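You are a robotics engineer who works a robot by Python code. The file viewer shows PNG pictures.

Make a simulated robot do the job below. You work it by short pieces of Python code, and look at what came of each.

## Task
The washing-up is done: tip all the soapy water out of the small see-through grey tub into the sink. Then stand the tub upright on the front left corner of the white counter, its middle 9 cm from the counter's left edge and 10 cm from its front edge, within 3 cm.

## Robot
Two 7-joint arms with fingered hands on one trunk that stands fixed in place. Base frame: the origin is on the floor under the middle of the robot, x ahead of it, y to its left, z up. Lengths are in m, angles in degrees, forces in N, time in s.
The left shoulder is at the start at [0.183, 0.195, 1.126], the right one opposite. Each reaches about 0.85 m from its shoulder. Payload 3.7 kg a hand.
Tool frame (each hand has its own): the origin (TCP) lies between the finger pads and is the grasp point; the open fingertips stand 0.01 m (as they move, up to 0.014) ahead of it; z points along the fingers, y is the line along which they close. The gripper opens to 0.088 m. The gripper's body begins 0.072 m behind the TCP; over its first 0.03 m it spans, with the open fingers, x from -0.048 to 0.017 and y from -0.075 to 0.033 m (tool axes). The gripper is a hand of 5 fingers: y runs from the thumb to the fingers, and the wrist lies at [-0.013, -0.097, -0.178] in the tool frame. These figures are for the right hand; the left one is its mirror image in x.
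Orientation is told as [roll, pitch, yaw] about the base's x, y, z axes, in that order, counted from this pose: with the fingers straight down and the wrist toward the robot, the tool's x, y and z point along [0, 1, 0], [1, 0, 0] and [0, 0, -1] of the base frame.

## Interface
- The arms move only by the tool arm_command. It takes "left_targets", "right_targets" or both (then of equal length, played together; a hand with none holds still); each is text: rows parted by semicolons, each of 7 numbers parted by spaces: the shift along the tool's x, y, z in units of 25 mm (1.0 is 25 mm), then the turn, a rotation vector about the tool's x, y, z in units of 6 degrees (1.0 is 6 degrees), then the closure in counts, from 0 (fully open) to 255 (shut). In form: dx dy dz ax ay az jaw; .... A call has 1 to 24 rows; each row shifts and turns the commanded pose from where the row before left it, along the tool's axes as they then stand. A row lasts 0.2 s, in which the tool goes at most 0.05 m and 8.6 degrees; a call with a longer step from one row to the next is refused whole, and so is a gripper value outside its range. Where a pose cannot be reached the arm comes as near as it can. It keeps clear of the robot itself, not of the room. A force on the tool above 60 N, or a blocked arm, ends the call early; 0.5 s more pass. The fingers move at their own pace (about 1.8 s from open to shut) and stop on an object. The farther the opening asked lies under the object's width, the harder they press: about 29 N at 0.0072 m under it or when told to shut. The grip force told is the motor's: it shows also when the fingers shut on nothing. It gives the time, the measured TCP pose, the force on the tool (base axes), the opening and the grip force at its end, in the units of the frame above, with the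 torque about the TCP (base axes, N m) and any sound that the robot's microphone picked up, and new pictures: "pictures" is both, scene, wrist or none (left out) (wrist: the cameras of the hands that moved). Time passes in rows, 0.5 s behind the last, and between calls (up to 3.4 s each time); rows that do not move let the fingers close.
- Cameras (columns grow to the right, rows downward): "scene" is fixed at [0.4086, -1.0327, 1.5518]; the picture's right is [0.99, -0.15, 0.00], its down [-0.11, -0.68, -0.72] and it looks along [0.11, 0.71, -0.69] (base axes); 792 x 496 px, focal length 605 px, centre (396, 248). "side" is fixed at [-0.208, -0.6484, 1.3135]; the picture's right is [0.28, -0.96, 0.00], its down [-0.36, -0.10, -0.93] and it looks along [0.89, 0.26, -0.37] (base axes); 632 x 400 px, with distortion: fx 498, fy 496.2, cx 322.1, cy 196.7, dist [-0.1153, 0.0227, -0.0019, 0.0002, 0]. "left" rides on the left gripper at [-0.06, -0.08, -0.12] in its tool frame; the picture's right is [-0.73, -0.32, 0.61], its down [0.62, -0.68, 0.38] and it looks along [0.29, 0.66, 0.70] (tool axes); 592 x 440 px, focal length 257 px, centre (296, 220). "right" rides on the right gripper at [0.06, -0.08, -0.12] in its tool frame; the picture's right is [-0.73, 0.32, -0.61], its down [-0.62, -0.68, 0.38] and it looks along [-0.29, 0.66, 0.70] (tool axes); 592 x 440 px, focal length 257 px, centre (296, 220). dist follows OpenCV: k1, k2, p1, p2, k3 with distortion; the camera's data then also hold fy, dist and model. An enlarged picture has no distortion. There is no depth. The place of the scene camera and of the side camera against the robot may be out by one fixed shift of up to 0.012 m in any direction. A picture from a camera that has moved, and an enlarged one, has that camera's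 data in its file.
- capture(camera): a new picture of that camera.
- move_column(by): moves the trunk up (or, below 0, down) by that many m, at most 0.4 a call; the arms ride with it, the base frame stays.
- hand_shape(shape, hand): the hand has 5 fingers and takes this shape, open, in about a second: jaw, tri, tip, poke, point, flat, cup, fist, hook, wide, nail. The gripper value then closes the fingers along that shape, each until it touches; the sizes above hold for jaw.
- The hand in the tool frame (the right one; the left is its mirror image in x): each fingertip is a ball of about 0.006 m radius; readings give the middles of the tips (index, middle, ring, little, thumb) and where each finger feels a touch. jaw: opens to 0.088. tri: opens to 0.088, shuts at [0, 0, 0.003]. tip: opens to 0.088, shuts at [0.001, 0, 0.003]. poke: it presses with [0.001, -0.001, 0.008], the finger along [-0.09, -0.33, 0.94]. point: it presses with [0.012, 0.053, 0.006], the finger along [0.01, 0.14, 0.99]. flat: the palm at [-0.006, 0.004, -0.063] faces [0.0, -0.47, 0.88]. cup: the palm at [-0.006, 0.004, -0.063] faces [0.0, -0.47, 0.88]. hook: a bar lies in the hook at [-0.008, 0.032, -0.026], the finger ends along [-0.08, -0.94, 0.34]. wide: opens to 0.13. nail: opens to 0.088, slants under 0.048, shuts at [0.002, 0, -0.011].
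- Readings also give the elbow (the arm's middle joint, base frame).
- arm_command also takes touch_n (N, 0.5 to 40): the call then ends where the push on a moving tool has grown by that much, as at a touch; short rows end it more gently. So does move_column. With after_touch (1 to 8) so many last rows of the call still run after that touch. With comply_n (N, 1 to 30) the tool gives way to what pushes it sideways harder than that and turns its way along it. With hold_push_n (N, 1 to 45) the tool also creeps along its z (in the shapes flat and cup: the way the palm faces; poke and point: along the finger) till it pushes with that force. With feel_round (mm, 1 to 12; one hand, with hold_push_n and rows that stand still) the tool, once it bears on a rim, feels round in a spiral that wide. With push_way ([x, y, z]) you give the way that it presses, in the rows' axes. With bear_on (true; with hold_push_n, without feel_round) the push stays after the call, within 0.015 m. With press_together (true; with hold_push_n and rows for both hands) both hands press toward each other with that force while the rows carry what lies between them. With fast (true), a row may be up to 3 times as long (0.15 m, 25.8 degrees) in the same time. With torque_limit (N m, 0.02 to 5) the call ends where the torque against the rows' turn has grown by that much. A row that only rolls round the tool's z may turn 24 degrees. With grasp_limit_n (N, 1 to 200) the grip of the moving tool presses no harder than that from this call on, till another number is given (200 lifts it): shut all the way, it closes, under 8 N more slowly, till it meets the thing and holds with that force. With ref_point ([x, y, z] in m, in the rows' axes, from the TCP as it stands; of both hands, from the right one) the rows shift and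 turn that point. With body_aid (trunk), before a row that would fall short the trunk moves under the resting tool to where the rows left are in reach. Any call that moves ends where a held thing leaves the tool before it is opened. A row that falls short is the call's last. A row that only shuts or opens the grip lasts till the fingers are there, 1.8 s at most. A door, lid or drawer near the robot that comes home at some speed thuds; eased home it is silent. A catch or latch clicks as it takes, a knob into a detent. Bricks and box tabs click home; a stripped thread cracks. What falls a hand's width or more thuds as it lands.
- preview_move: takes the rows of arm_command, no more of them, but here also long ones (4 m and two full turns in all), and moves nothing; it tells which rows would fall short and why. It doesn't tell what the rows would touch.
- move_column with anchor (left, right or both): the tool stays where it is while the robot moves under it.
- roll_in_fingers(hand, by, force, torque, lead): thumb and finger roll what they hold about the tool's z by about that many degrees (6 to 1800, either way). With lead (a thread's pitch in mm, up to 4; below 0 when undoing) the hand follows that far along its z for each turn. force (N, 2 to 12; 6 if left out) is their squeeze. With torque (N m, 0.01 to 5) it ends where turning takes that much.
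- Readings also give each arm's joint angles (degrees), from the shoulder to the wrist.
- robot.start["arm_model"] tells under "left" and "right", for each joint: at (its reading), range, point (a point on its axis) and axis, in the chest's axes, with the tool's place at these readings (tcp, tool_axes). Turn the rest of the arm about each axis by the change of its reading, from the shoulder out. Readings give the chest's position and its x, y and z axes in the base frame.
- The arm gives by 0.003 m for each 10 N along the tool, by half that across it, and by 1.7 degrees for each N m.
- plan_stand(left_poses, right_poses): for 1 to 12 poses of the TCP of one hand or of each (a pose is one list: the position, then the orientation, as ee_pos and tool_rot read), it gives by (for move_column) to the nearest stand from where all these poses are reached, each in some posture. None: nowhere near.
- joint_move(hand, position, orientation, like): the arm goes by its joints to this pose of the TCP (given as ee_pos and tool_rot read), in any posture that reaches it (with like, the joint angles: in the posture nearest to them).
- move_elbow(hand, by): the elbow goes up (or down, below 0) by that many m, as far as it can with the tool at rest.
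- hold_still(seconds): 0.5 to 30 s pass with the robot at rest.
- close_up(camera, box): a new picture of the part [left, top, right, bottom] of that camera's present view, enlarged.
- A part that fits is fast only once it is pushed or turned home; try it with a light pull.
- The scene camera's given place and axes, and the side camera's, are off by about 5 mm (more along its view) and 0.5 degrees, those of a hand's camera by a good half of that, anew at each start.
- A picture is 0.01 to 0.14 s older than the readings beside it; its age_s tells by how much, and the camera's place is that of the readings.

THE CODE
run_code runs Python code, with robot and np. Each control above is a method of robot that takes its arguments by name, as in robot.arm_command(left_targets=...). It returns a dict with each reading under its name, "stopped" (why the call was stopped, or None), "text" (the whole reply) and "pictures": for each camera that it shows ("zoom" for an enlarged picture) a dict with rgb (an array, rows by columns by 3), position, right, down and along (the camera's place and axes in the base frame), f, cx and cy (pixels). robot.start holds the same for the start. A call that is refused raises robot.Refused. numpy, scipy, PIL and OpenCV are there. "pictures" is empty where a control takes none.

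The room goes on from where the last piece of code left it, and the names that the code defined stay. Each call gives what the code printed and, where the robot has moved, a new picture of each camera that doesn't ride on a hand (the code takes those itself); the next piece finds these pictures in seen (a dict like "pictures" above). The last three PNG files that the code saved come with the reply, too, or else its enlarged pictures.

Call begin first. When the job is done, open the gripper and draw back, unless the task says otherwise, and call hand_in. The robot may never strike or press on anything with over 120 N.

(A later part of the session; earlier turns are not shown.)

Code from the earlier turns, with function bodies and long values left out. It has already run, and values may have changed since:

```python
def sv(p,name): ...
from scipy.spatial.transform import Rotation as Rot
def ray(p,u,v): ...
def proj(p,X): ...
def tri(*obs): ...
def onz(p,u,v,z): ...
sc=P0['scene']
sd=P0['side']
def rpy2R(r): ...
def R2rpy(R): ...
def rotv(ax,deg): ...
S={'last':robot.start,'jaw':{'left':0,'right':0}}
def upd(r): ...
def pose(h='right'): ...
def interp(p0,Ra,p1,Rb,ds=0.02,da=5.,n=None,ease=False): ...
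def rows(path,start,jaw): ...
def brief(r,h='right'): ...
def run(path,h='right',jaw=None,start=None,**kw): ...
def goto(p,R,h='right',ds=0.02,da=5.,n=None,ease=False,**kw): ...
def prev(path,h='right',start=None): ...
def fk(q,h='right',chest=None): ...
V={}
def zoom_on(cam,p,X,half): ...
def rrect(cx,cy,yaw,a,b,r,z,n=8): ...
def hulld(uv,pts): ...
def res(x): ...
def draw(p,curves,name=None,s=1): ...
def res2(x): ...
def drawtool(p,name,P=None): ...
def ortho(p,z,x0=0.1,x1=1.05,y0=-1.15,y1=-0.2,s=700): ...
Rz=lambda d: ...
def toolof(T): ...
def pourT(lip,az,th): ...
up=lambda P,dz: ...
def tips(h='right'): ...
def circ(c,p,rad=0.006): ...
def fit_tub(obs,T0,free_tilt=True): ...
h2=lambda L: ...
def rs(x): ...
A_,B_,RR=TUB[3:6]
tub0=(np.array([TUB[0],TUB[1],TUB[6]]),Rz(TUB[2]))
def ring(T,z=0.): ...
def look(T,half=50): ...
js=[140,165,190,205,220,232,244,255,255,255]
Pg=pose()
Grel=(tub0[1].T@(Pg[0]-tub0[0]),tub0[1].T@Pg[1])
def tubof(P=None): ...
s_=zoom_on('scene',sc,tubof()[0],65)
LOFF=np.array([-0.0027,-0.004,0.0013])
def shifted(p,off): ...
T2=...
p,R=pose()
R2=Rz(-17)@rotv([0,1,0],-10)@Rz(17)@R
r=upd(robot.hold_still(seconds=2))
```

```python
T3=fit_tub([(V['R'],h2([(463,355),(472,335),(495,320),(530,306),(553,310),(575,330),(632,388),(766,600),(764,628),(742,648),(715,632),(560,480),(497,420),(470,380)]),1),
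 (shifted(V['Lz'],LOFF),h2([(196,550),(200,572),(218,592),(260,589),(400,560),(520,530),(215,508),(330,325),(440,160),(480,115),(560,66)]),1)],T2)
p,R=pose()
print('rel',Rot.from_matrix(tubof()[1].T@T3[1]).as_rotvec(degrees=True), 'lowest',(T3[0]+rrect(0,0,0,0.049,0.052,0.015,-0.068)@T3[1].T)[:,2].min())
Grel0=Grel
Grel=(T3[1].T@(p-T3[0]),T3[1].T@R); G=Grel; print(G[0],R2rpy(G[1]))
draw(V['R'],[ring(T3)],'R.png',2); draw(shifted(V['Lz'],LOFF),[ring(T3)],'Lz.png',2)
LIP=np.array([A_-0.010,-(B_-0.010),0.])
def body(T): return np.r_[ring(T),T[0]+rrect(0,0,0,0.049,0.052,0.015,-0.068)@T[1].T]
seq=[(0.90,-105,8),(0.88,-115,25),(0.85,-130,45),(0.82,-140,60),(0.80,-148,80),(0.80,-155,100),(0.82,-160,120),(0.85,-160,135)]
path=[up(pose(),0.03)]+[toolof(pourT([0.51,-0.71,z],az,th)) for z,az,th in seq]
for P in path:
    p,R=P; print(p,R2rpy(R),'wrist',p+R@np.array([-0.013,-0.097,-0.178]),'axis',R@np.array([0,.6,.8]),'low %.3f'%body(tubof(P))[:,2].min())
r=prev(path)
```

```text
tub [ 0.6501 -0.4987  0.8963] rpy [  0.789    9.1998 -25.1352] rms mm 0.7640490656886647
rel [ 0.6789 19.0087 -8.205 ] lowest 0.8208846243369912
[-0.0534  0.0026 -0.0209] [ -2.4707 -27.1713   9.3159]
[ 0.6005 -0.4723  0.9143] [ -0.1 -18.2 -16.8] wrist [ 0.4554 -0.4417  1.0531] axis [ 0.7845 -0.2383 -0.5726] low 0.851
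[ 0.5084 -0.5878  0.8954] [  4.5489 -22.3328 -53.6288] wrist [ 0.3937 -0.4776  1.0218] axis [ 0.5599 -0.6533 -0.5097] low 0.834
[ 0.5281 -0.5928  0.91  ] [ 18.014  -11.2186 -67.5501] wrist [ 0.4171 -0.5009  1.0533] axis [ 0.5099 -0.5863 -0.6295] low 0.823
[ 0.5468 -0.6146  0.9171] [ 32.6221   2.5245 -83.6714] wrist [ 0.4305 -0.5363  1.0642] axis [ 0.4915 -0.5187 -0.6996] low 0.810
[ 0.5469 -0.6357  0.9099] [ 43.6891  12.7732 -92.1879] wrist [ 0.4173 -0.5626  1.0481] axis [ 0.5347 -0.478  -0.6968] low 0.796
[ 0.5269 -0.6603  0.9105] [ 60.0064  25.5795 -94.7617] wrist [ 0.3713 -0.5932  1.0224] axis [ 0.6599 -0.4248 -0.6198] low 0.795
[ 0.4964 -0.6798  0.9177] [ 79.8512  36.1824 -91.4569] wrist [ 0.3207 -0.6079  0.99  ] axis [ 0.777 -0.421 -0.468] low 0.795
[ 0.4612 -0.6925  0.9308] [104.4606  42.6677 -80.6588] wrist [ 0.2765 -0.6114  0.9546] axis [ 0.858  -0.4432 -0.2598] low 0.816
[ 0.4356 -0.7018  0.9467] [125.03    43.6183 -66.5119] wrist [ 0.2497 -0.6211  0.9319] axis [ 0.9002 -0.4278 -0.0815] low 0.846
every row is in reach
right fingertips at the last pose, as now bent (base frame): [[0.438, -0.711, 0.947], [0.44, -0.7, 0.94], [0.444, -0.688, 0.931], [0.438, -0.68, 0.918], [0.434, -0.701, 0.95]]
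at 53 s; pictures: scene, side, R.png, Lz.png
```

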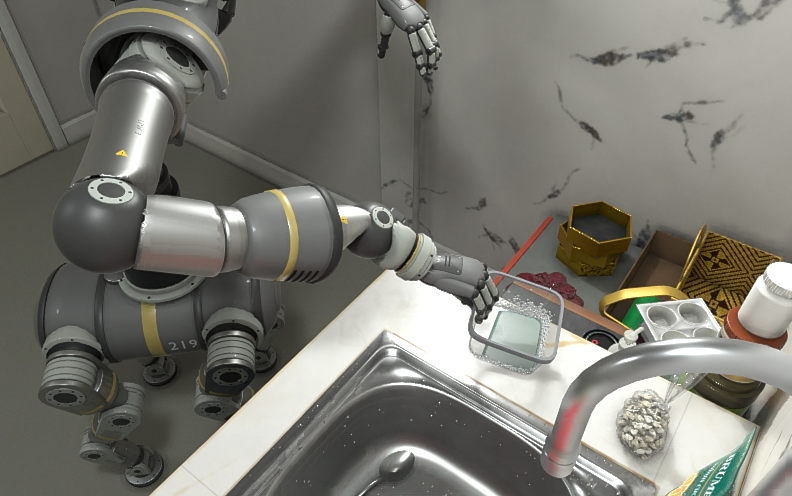

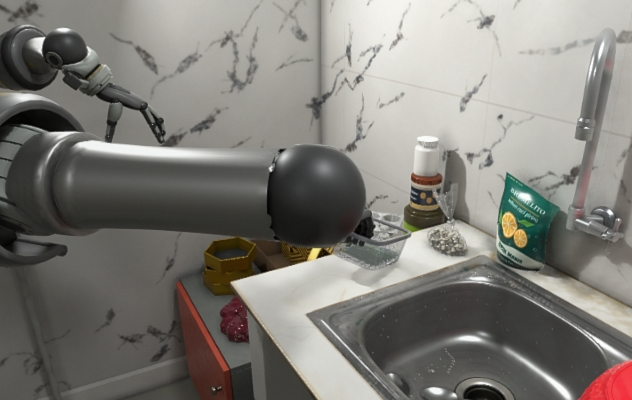

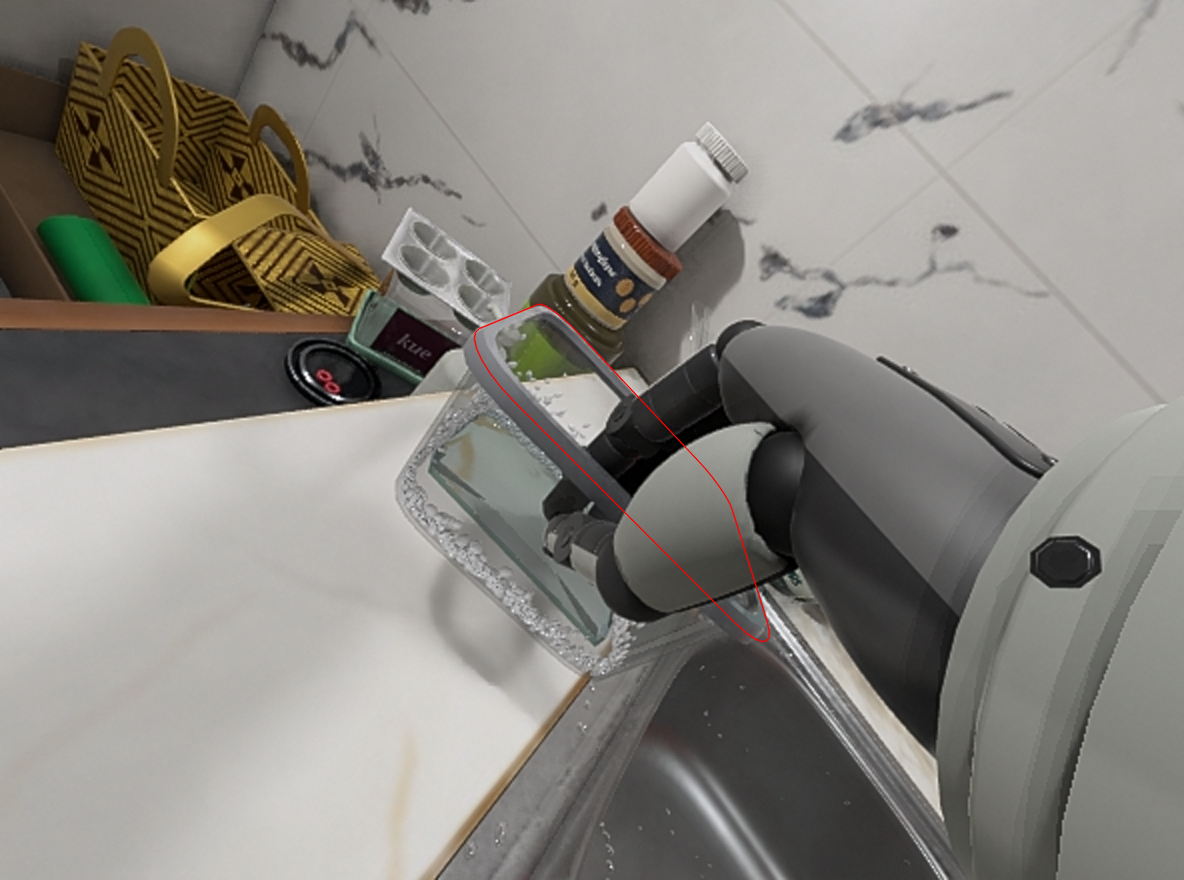

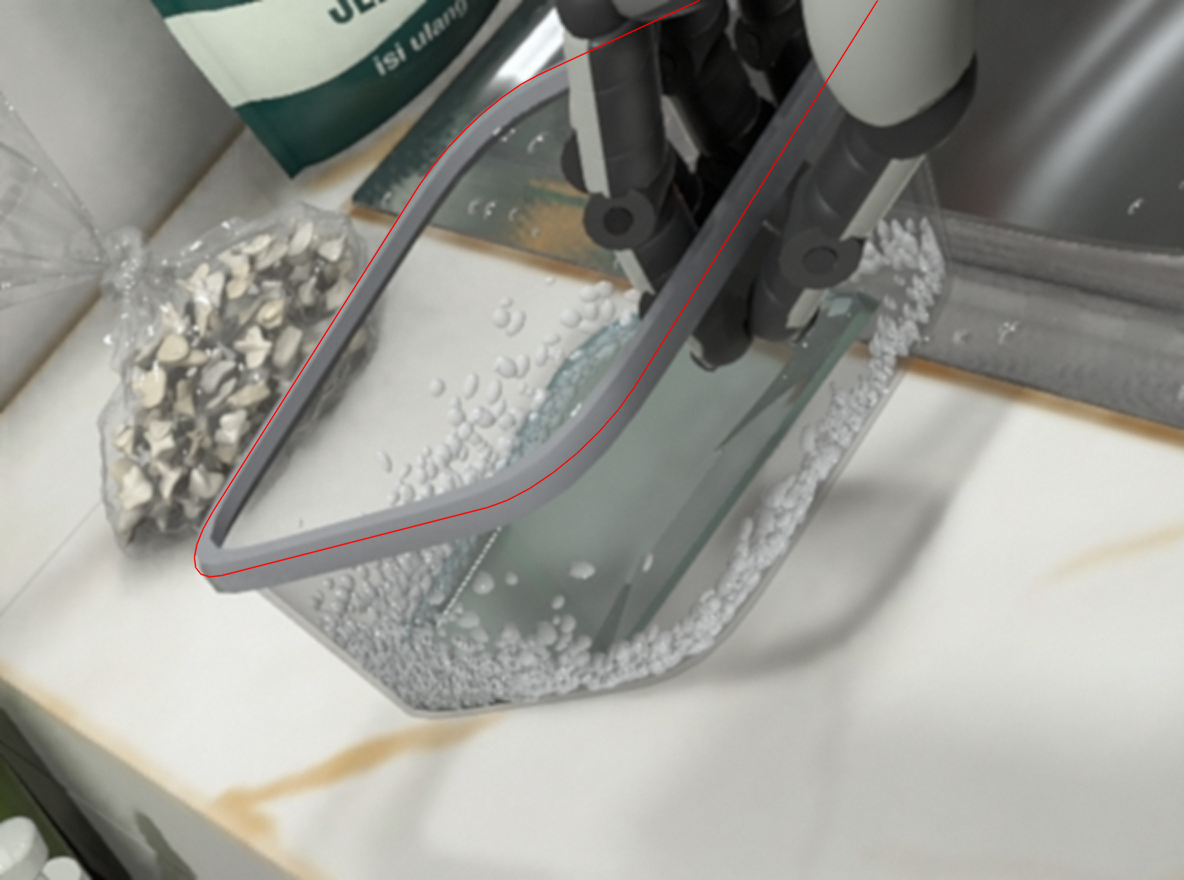

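```python
r=goto(*up(pose(),0.025),n=8,ease=True)
P=toolof(pourT([0.51,-0.71,0.905],-100,10))
r=goto(*P,n=24,ease=True)
print(r.get('right_touch'))
def look2(half=90):
    T=tubof()
    V['R']=robot.capture(camera='right')['pictures']['right']; draw(V['R'],[ring(T)],'R.png',2)
    V['sz']=zoom_on('side',sd,T[0]-[0,0,0.04],half); sv(V['sz'],'sz.png')
    V['scz']=zoom_on('scene',sc,T[0]-[0,0,0.02],half); sv(V['scz'],'scz.png')
look2()
```

```text
t 55.0 stop: None | pos [0.601, -0.4705, 0.9109] rot [-0.1, -18.2, -16.7] F [0.5, -0.2, -1.2] T [0.03, 0.06, 0.01] gap 0.005 gf 29.4 q [69.9, 98.5, -62.2, 119.5, 28.3, -38.7, 76.9] elb [0.1767, -0.526, 1.1528]
t 60.3 stop: None | pos [0.4955, -0.5894, 0.9053] rot [6.3, -21.0, -49.2] F [0.4, 0.2, -0.7] T [0.08, 0.0, 0.03] gap 0.0049 gf 28.9 q [75.9, 111.9, -80.6, 120.9, 13.1, -45.7, 111.5] elb [0.1089, -0.5164, 1.1957]
[[0.0062, 0.0044, 0.002], [-0.0076, 0.003, 0.0001], [-0.0219, 0.0011, -0.0012], [-0.0361, 0.0036, -0.0123], [0.0005, -0.0009, 0.0011]]
at 60 s; pictures: scene, side, R.png, sz.png, scz.png
```

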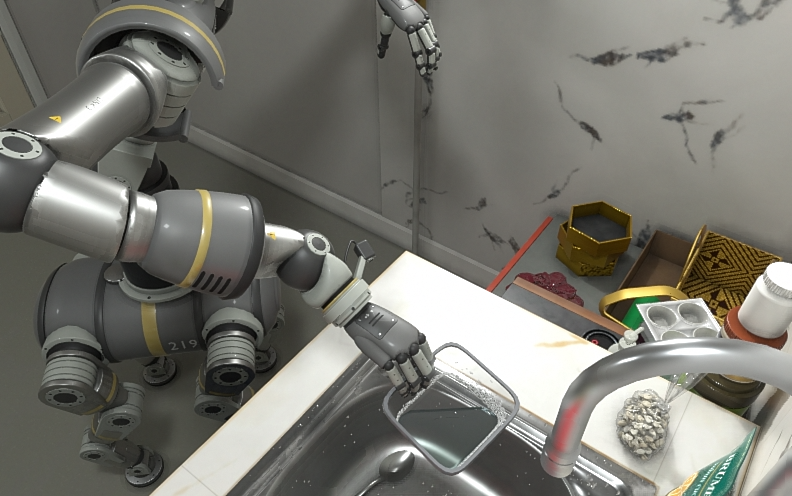

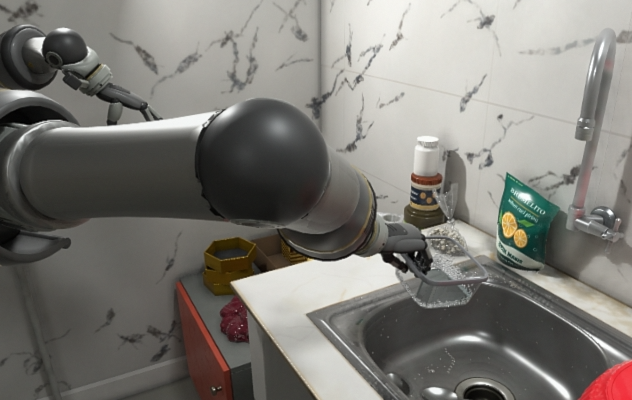

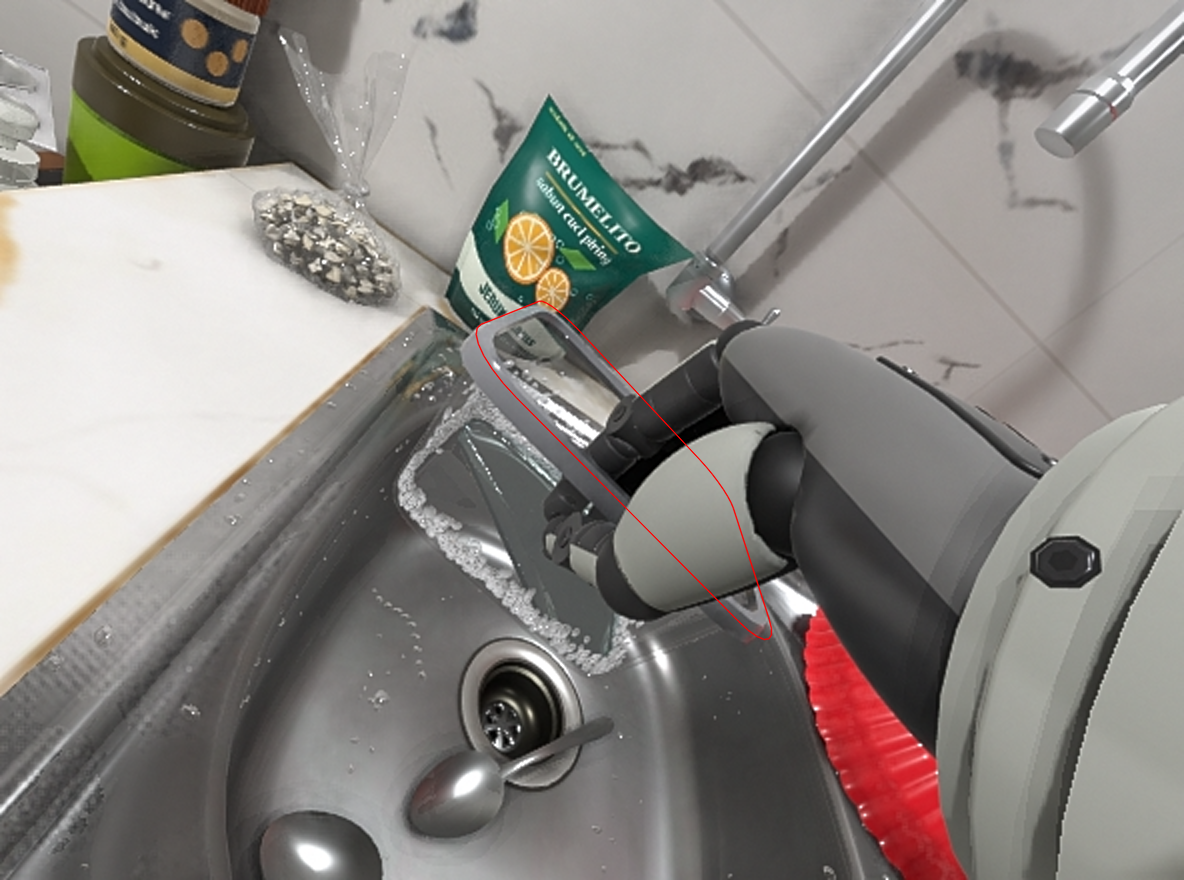

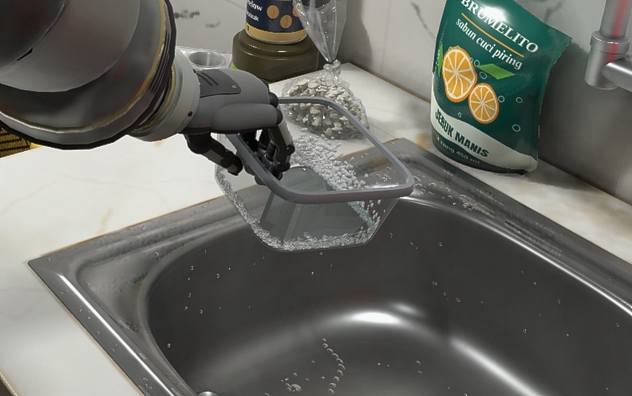

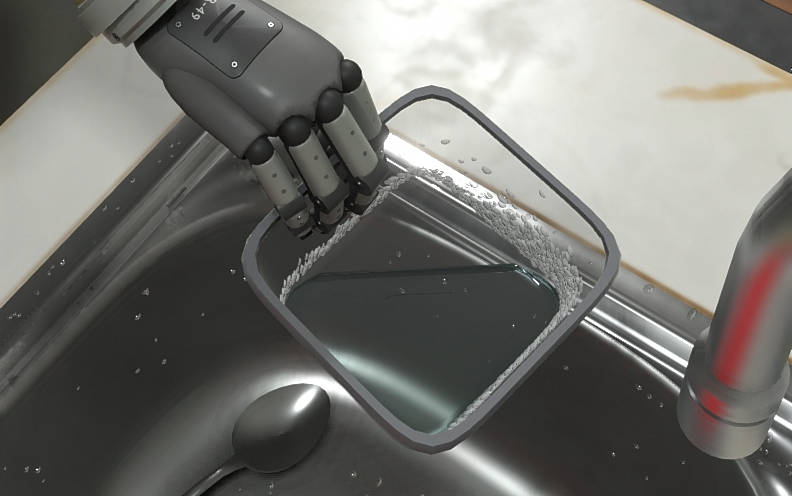

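```python
TH=[10,25,45,60,80,100,120,135]; AZ=[-100,-113,-128,-138,-148,-155,-160,-160]; ZZ=[0.905,0.88,0.845,0.815,0.795,0.80,0.82,0.85]
def pourP(th): return toolof(pourT([0.515,-0.71,np.interp(th,TH,ZZ)],np.interp(th,TH,AZ),th))
def pour(t0,t1,n):
    ts=t0+(t1-t0)*(0.5-0.5*np.cos(np.pi*np.arange(1,n+1)/n))
    return run([pourP(t) for t in ts])
prev([pourP(t) for t in range(15,136,6)])
r=pour(10,58,24); print(r.get('right_touch'))
look2()
```

```text
every row is in reach
right fingertips at the last pose, as now bent (base frame): [[0.443, -0.712, 0.946], [0.445, -0.7, 0.938], [0.45, -0.689, 0.929], [0.444, -0.681, 0.916], [0.439, -0.701, 0.949]]
t 65.2 stop: None | pos [0.55, -0.6321, 0.9066] rot [42.0, 11.3, -89.3] F [0.5, 0.3, -0.2] T [0.04, -0.05, 0.0] gap 0.0046 gf 29.4 q [84.1, 104.7, -79.7, 102.8, 47.3, -38.8, 135.1] elb [0.1343, -0.5246, 1.1583]
[[0.005, 0.0041, 0.0016], [-0.0093, 0.0014, -0.0001], [-0.0214, -0.0008, -0.0001], [-0.0352, 0.001, -0.0122], [-0.0002, 0.0014, 0.0011]]
at 66 s; pictures: scene, side, R.png, sz.png, scz.png
```

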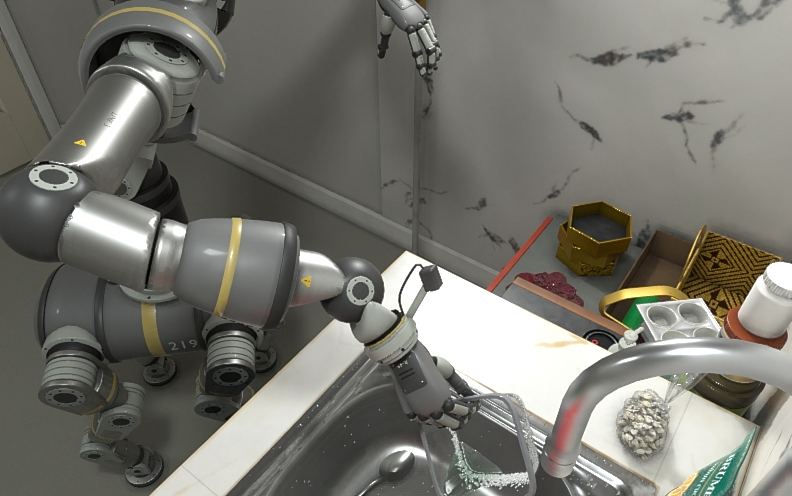

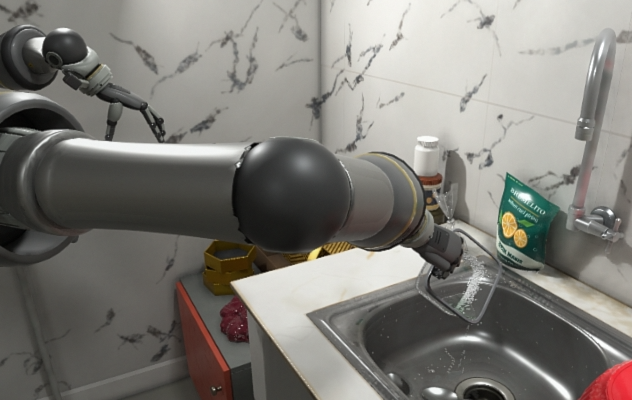

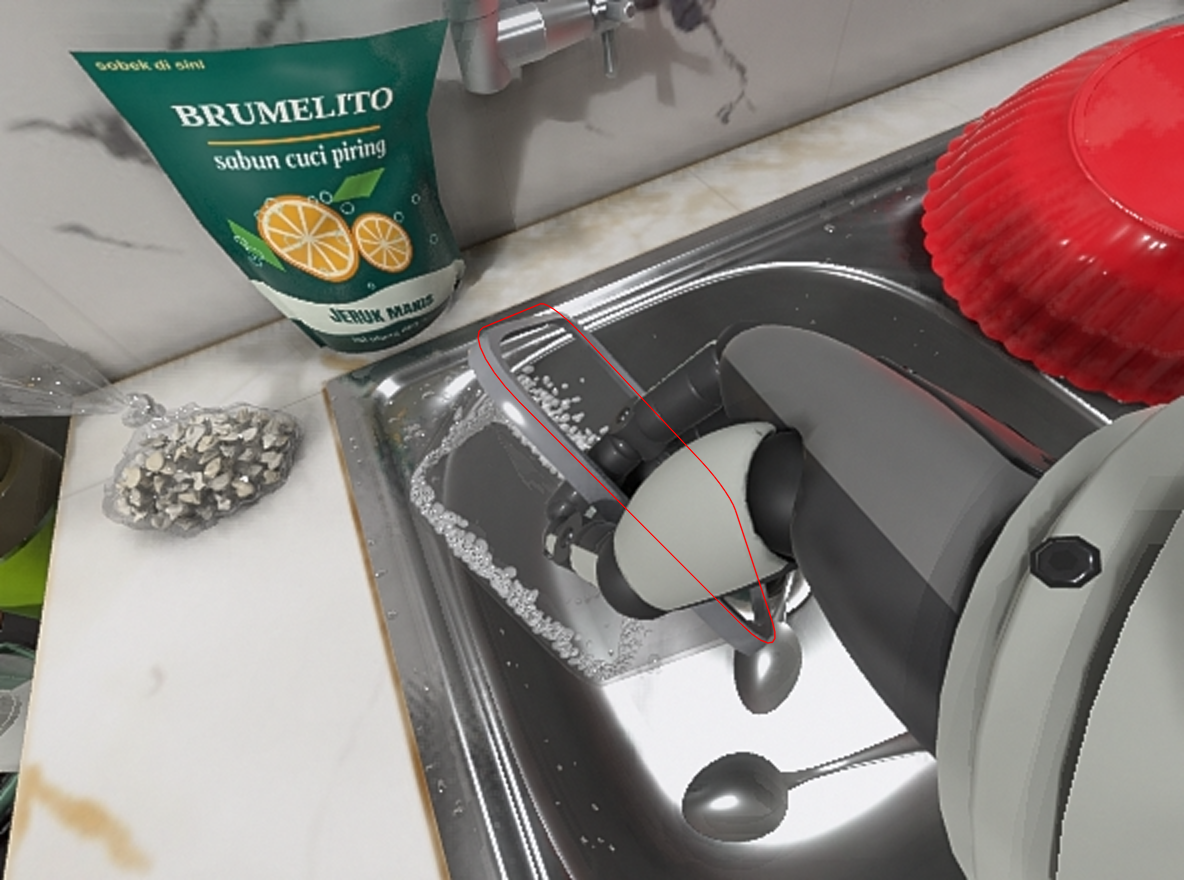

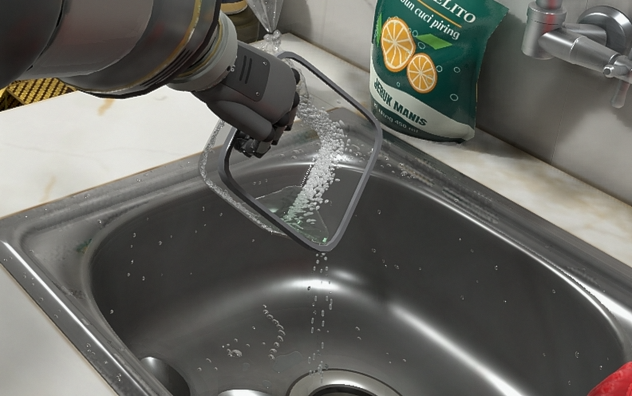

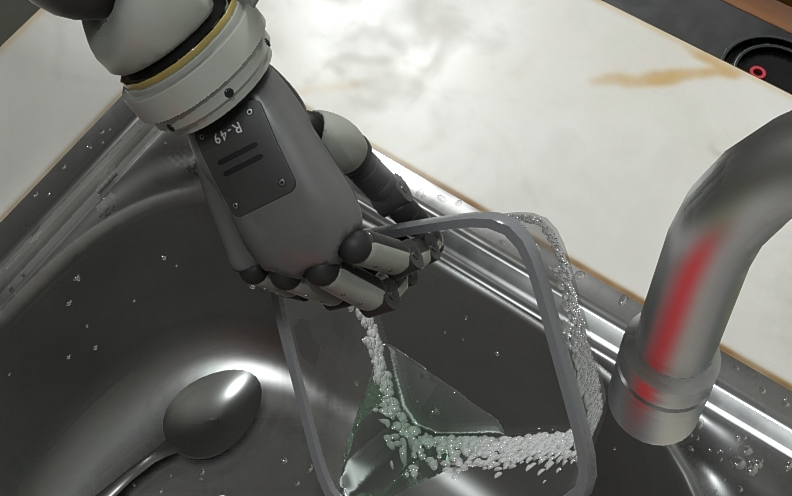

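```python
r=pour(58,76,20)
r=pour(76,95,16)
r=upd(robot.hold_still(seconds=2)); brief(r); print(r.get('right_touch'),r.get('right_mean force'))
look2()
```

```text
t 74.0 stop: None | pos [0.5371, -0.6567, 0.9059] rot [56.6, 22.9, -94.0] F [-0.5, 0.4, -1.0] T [-0.01, 0.0, -0.01] gap 0.0041 gf 29.0 q [89.4, 107.8, -89.9, 100.6, 41.1, -25.1, 157.5] elb [0.1164, -0.5206, 1.1595]
t 77.8 stop: None | pos [0.5093, -0.6747, 0.9155] rot [74.8, 34.3, -92.6] F [-0.4, 0.6, 0.3] T [-0.01, 0.06, 0.03] gap 0.0035 gf 28.6 q [125.8, 116.7, -116.1, 100.3, 41.7, -19.0, 158.6] elb [0.0624, -0.5036, 1.0928]
t 79.8 stop: None | pos [0.5092, -0.6746, 0.9156] rot [74.8, 34.3, -92.6] F [0.9, 0.1, -1.0] T [0.01, -0.01, -0.02] gap 0.0042 gf 28.1 q [125.7, 116.7, -116.1, 100.3, 41.7, -19.0, 158.6] elb [0.0624, -0.5036, 1.0928]
[[0.0051, 0.0044, 0.0025], [-0.0085, 0.0021, 0.0001], [-0.0218, 0.0003, -0.0004], [-0.0346, 0.0003, -0.0107], [0.0, 0.0003, 0.0013]] [0.03, 0.11, -0.44]
at 80 s; pictures: scene, side, R.png, sz.png, scz.png
```

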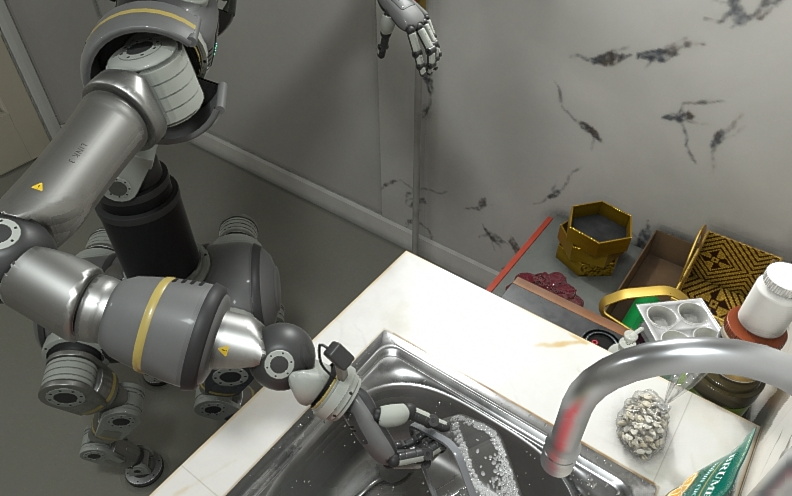

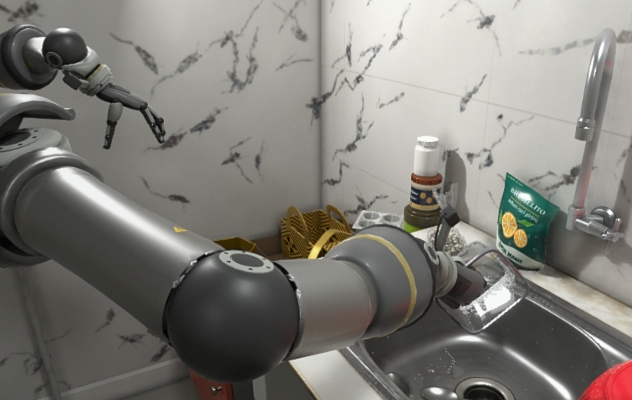

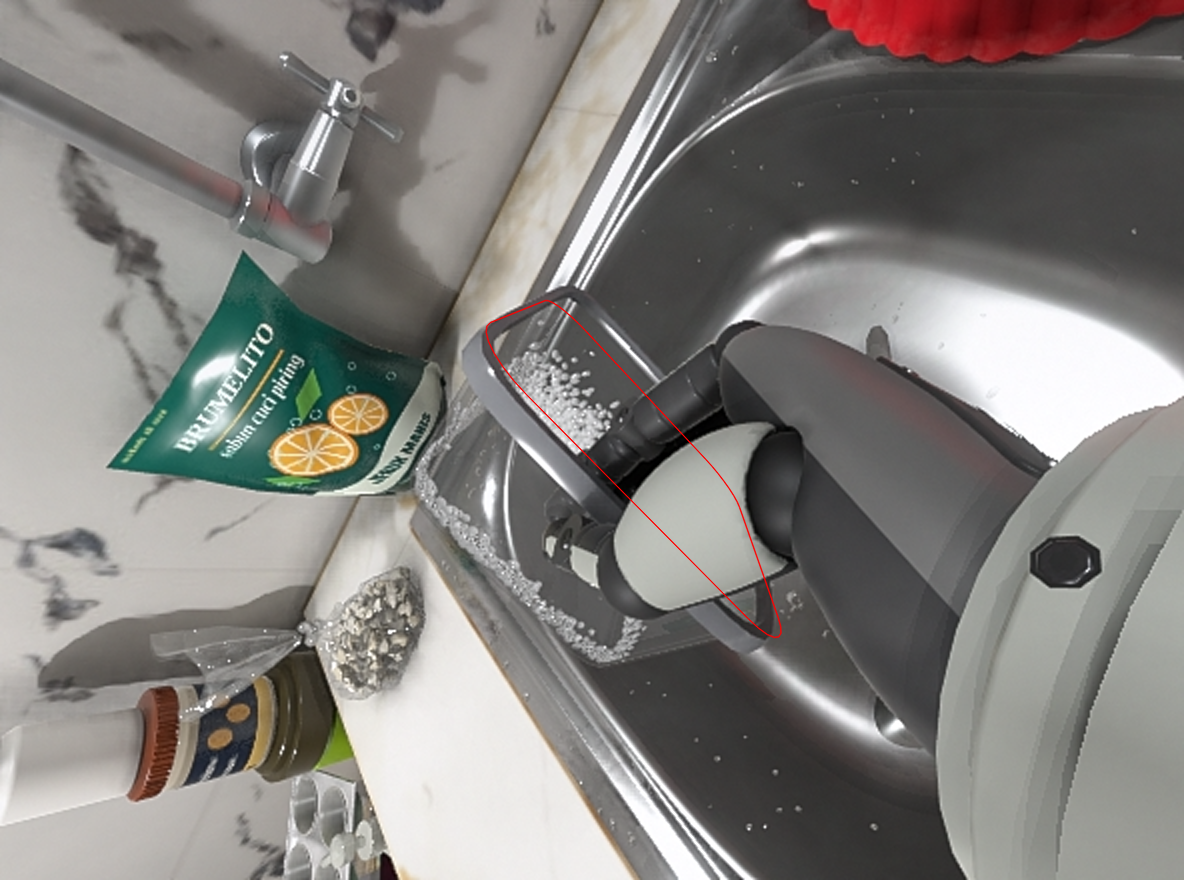

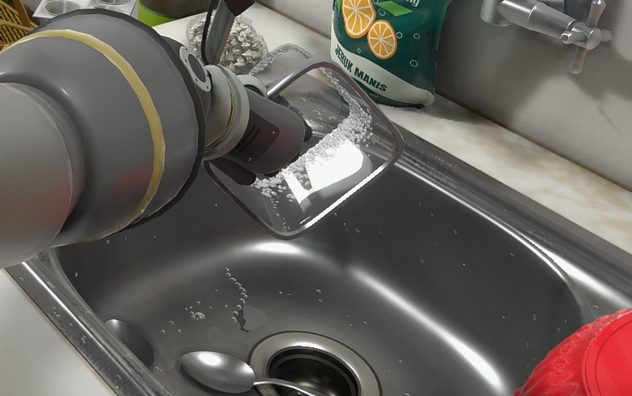

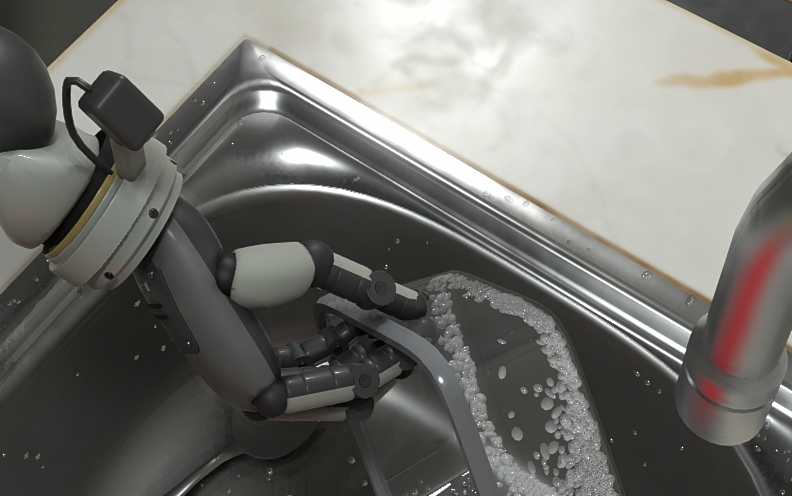

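```python
r=pour(95,108,12)
if r['right_elbow'][2]>0.97: r=pour(108,120,12)
r=upd(robot.hold_still(seconds=5)); brief(r); print(r.get('right_touch'),r.get('right_mean force'))
look2(70)
```

```text
t 82.7 stop: None | pos [0.4884, -0.6847, 0.9249] rot [88.5, 39.1, -88.4] F [0.3, 0.2, -1.6] T [0.01, 0.01, 0.01] gap 0.0042 gf 28.8 q [141.7, 125.7, -122.3, 100.4, 46.7, -16.2, 151.9] elb [0.0312, -0.4786, 1.0371]
t 85.6 stop: None | pos [0.4637, -0.6941, 0.93] rot [105.1, 42.7, -80.1] F [0.2, -0.2, -1.0] T [0.0, 0.04, 0.0] gap 0.0039 gf 28.9 q [147.7, 131.6, -126.0, 98.6, 52.0, -7.3, 149.4] elb [0.0175, -0.4619, 1.0072]
t 90.6 stop: None | pos [0.4661, -0.6932, 0.9306] rot [105.0, 42.8, -80.2] F [-0.6, -0.1, -0.9] T [0.04, 0.06, -0.02] gap 0.0039 gf 28.9 q [147.7, 131.6, -126.0, 98.6, 52.0, -7.3, 149.4] elb [0.0175, -0.4619, 1.0072]
[[0.0054, 0.0039, 0.0014], [-0.0088, 0.0023, 0.0006], [-0.0224, -0.0005, -0.0003], [-0.0363, 0.0, -0.012], [0.0001, 0.0001, 0.0011]] [-0.11, 0.0, -0.35]
at 91 s; pictures: scene, side, R.png, sz.png, scz.png
```

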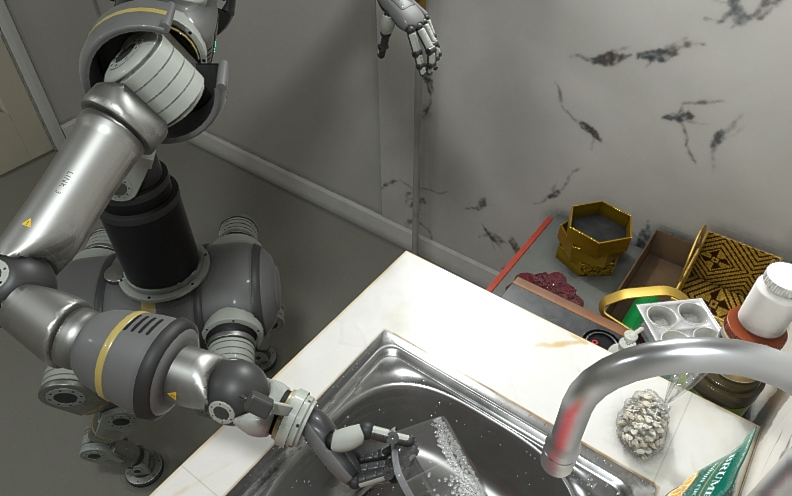

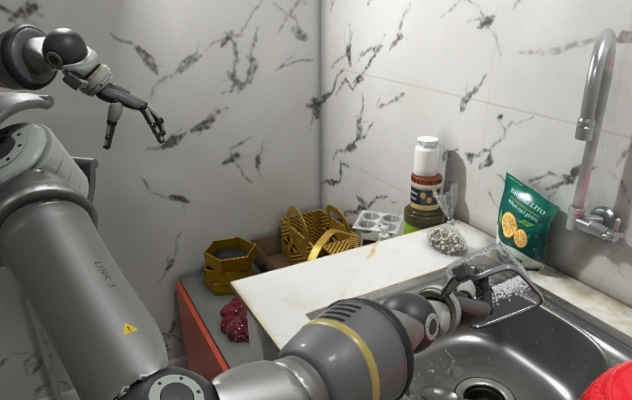

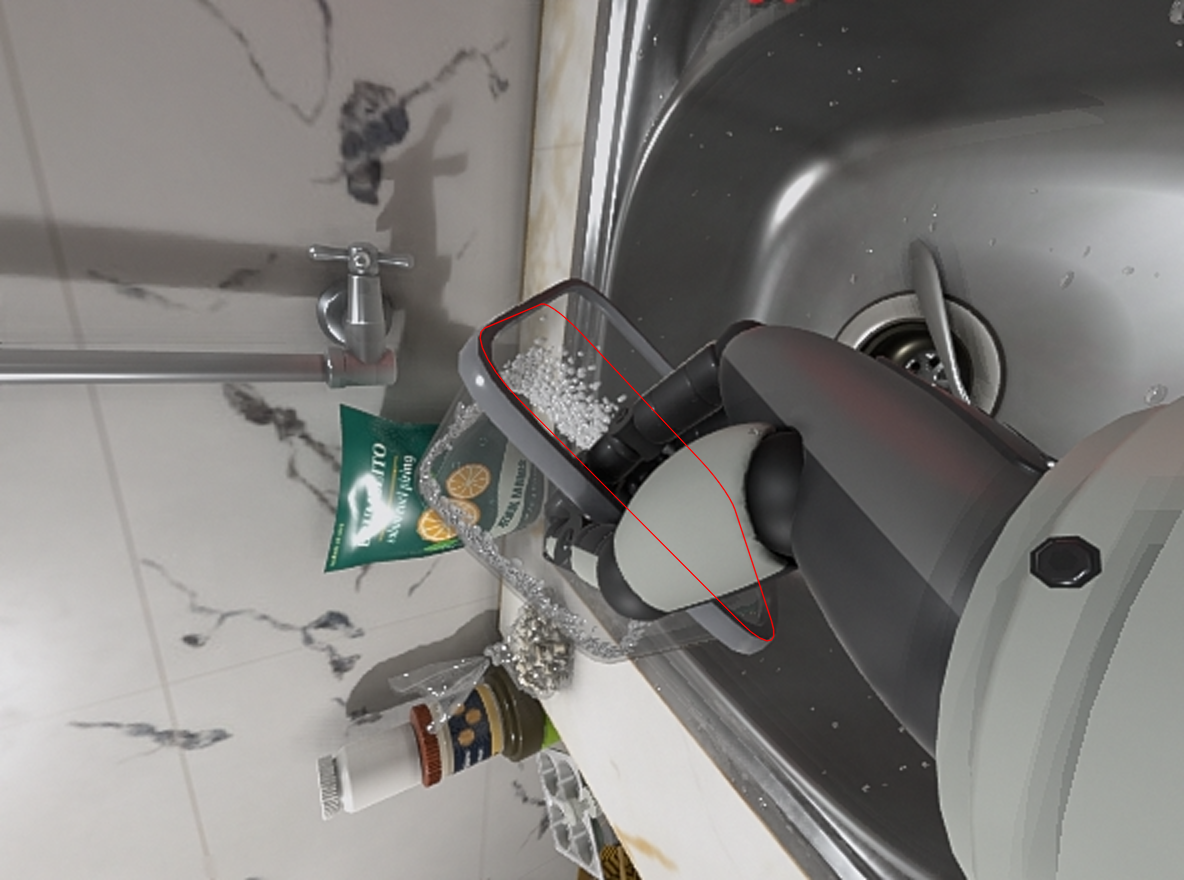

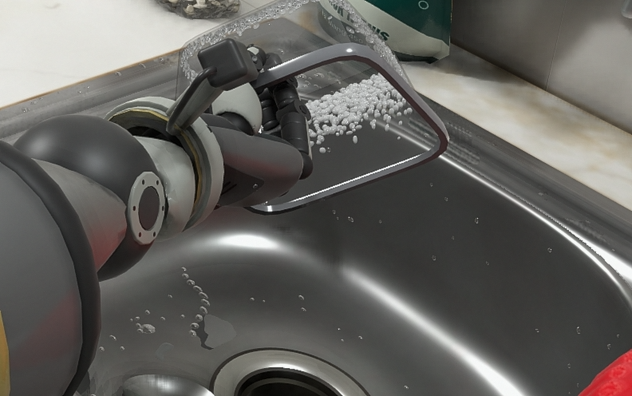

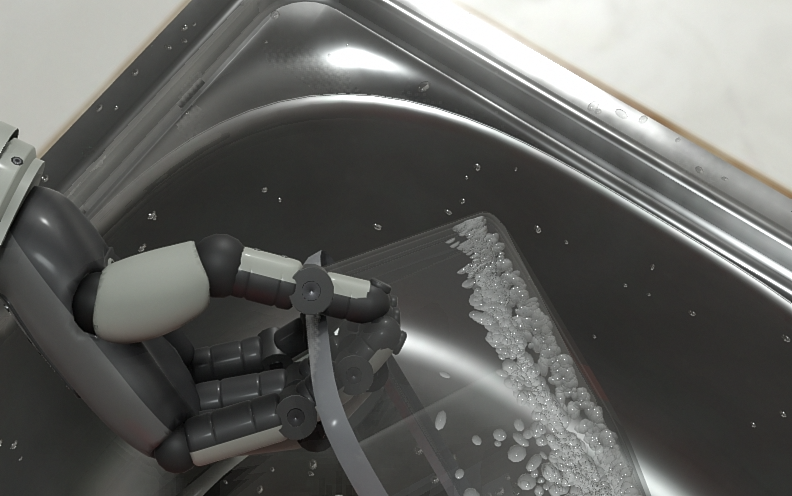

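```python
r=pour(120,75,24)
r=pour(75,10,24)
print(r.get('right_touch'))
look2(70)
TGT=np.array([0.540,-0.386,0.8666])
for yw in (-45,-30,-15):
    Pp=toolof((TGT,Rz(yw))); print(yw,Pp[0],R2rpy(Pp[1])); prev([up(pose(),0.03),up(Pp,0.06),Pp,(Pp[0]+[0,0,0.1],Pp[1])])
```

```text
t 95.8 stop: None | pos [0.5373, -0.6539, 0.9053] rot [55.7, 22.5, -94.1] F [0.0, 0.5, 0.3] T [0.01, 0.0, 0.01] gap 0.0039 gf 29.3 q [131.4, 111.1, -116.2, 100.7, 48.9, -36.9, 134.7] elb [0.0974, -0.5133, 1.0886]
t 100.8 stop: None | pos [0.5022, -0.5891, 0.906] rot [6.4, -21.2, -49.3] F [-0.5, -1.3, -0.6] T [0.0, 0.04, 0.04] gap 0.0035 gf 28.9 q [119.6, 112.4, -110.3, 120.5, 19.4, -51.3, 89.5] elb [0.0798, -0.5107, 1.1113]
[[0.005, 0.0044, 0.0021], [-0.0078, 0.0023, 0.0018], [-0.0223, -0.0007, -0.0015], [-0.035, -0.0007, -0.0113], [0.0011, 0.0005, 0.0003]]
-45 [ 0.504  -0.3464  0.8457] [ -2.4707 -27.1713 -35.6841]
right hand would fall short: row 2, 3, 4 (row 2: joint 4 at its end (1 is at the shoulder); short by 0.097 m and 6.0 degrees; the last pose is in reach with the trunk moved by 0.05 m; with body_aid the robot looks for a place from which the rows are in reach)
right fingertips at the last pose, as now bent (base frame): [[0.513, -0.346, 0.945], [0.504, -0.356, 0.946], [0.493, -0.366, 0.947], [0.482, -0.373, 0.958], [0.503, -0.344, 0.943]]
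-30 [ 0.495  -0.357   0.8457] [ -2.4707 -27.1713 -20.6841]
right hand would fall short: row 2, 3, 4 (row 2: joint 4 at its end (1 is at the shoulder); short by 0.084 m and 9.0 degrees; the last pose is in reach with the trunk moved by 0.1 m; with body_aid the robot looks for a place from which the rows are in reach)
right fingertips at the last pose, as now bent (base frame): [[0.503, -0.354, 0.945], [0.498, -0.366, 0.946], [0.489, -0.379, 0.948], [0.481, -0.388, 0.958], [0.493, -0.355, 0.943]]
-15 [ 0.489  -0.3697  0.8457] [ -2.4707 -27.1713  -5.6841]
right hand would fall short: row 2, 4 (row 2: joint 4 at its end (1 is at the shoulder); short by 0.043 m and 8.0 degrees; the last pose is in reach with the trunk moved by 0.05 m; with body_aid the robot looks for a place from which the rows are in reach)
right fingertips at the last pose, as now bent (base frame): [[0.496, -0.365, 0.945], [0.494, -0.378, 0.947], [0.489, -0.392, 0.948], [0.484, -0.403, 0.958], [0.487, -0.368, 0.943]]
at 101 s; pictures: scene, side, R.png, sz.png, scz.png
```

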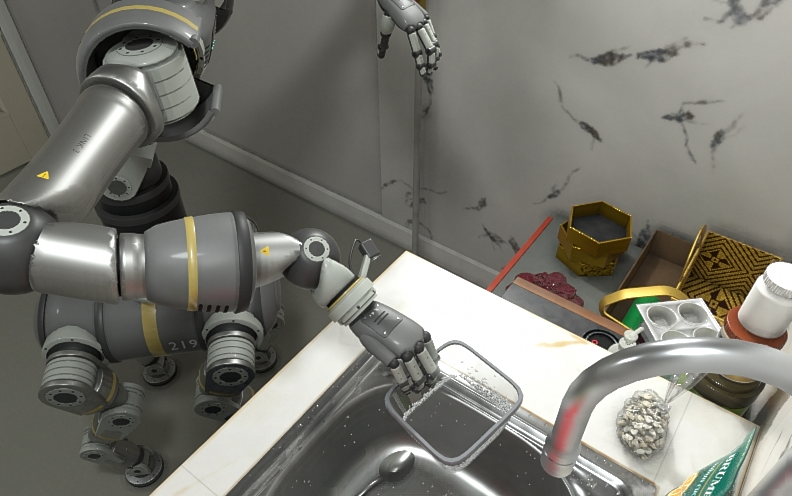

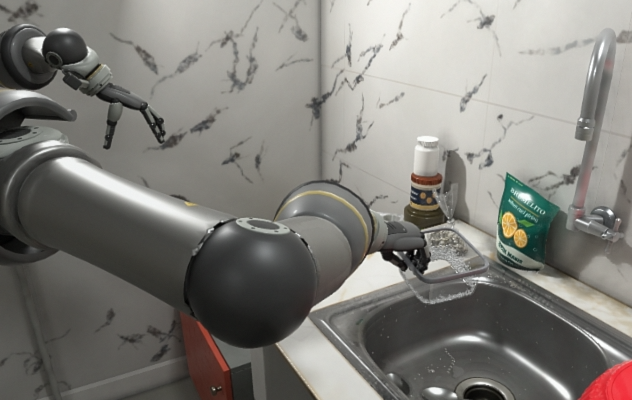

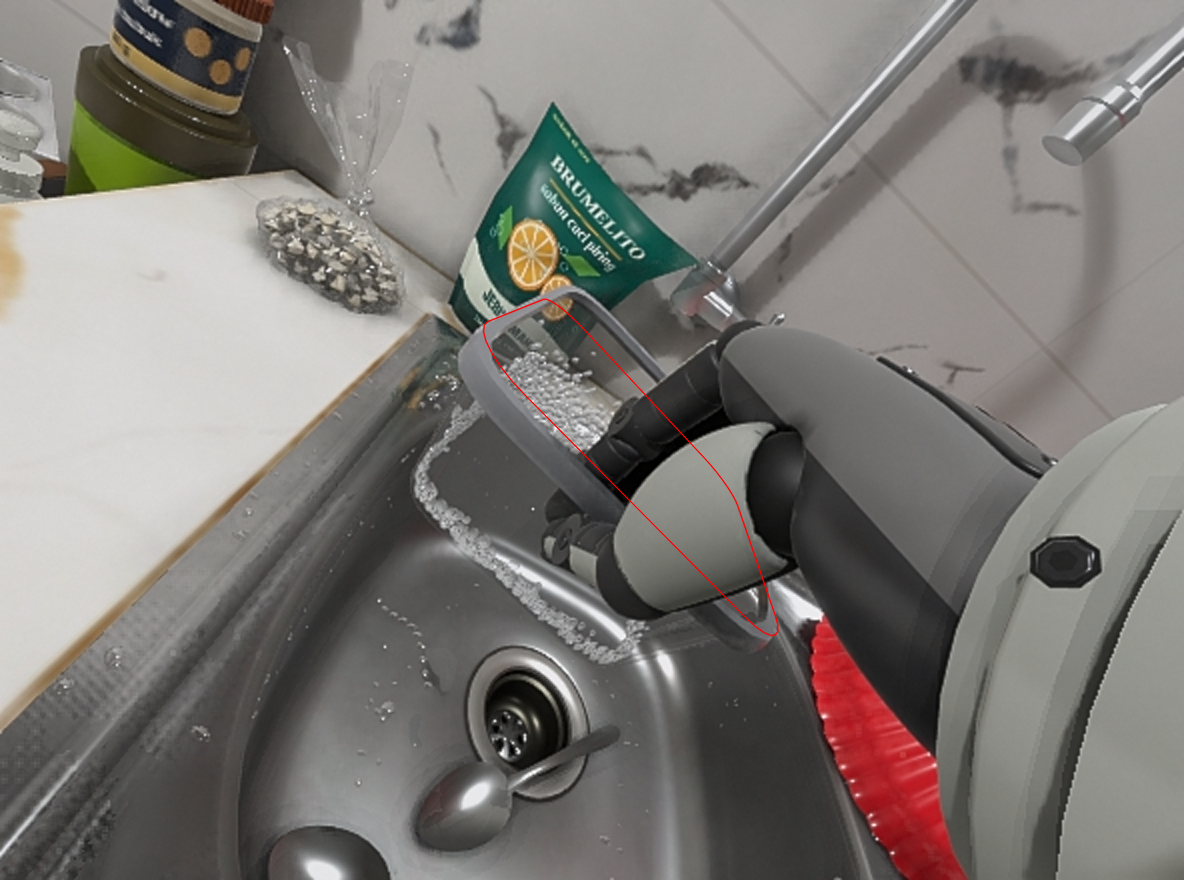

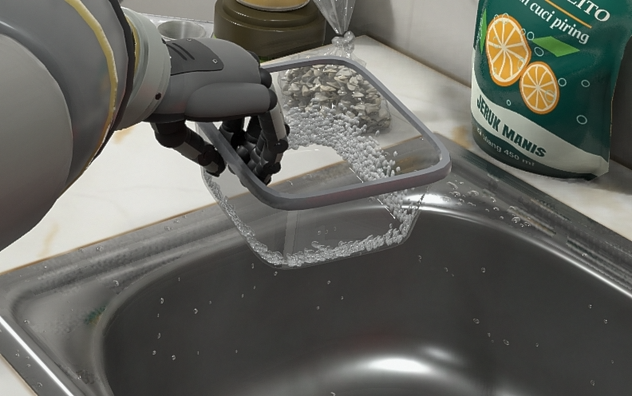

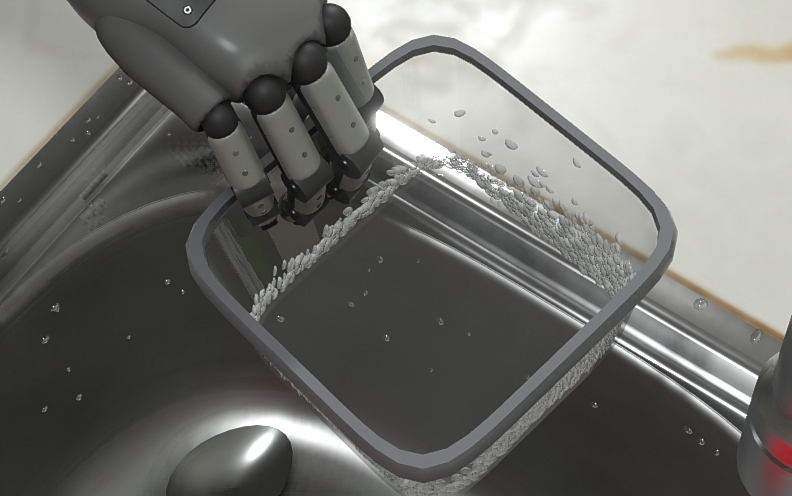

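```python
V['L']=robot.capture(camera='left')['pictures']['left']
r=goto(*up(pose(),0.03),n=8,ease=True)
for yw in (0,15,30,45):
    Pp=toolof((TGT,Rz(yw))); print(yw,Pp[0],R2rpy(Pp[1]))
    pa=interp(*pose(),*up(Pp,0.06),n=8)+[Pp,(Pp[0]+[0,0,0.1],Pp[1])]
    prev(pa)
```

```text
t 102.6 stop: None | pos [0.5026, -0.5881, 0.9344] rot [6.4, -21.1, -49.3] F [-0.5, -0.9, -0.5] T [0.02, 0.01, -0.01] gap 0.0035 gf 29.3 q [118.8, 113.4, -104.2, 121.7, 25.4, -53.3, 84.3] elb [0.0741, -0.5139, 1.1178]
0 [ 0.4866 -0.3834  0.8457] [ -2.4707 -27.1713   9.3159]
every row is in reach
right fingertips at the last pose, as now bent (base frame): [[0.492, -0.378, 0.947], [0.494, -0.391, 0.948], [0.493, -0.406, 0.949], [0.49, -0.419, 0.96], [0.484, -0.384, 0.944]]
15 [ 0.4877 -0.3973  0.8457] [ -2.4707 -27.1713  24.3159]
every row is in reach
right fingertips at the last pose, as now bent (base frame): [[0.492, -0.391, 0.946], [0.496, -0.403, 0.948], [0.5, -0.418, 0.949], [0.5, -0.43, 0.959], [0.485, -0.398, 0.944]]
30 [ 0.4924 -0.4105  0.8457] [ -2.4707 -27.1713  39.3159]
every row is in reach
right fingertips at the last pose, as now bent (base frame): [[0.494, -0.403, 0.946], [0.502, -0.414, 0.948], [0.509, -0.427, 0.949], [0.513, -0.439, 0.96], [0.49, -0.412, 0.944]]
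45 [ 0.5004 -0.422   0.8457] [ -2.4707 -27.1713  54.3159]
every row is in reach
right fingertips at the last pose, as now bent (base frame): [[0.5, -0.414, 0.946], [0.51, -0.423, 0.948], [0.521, -0.434, 0.949], [0.527, -0.445, 0.959], [0.498, -0.424, 0.944]]
at 103 s; pictures: scene, side
```

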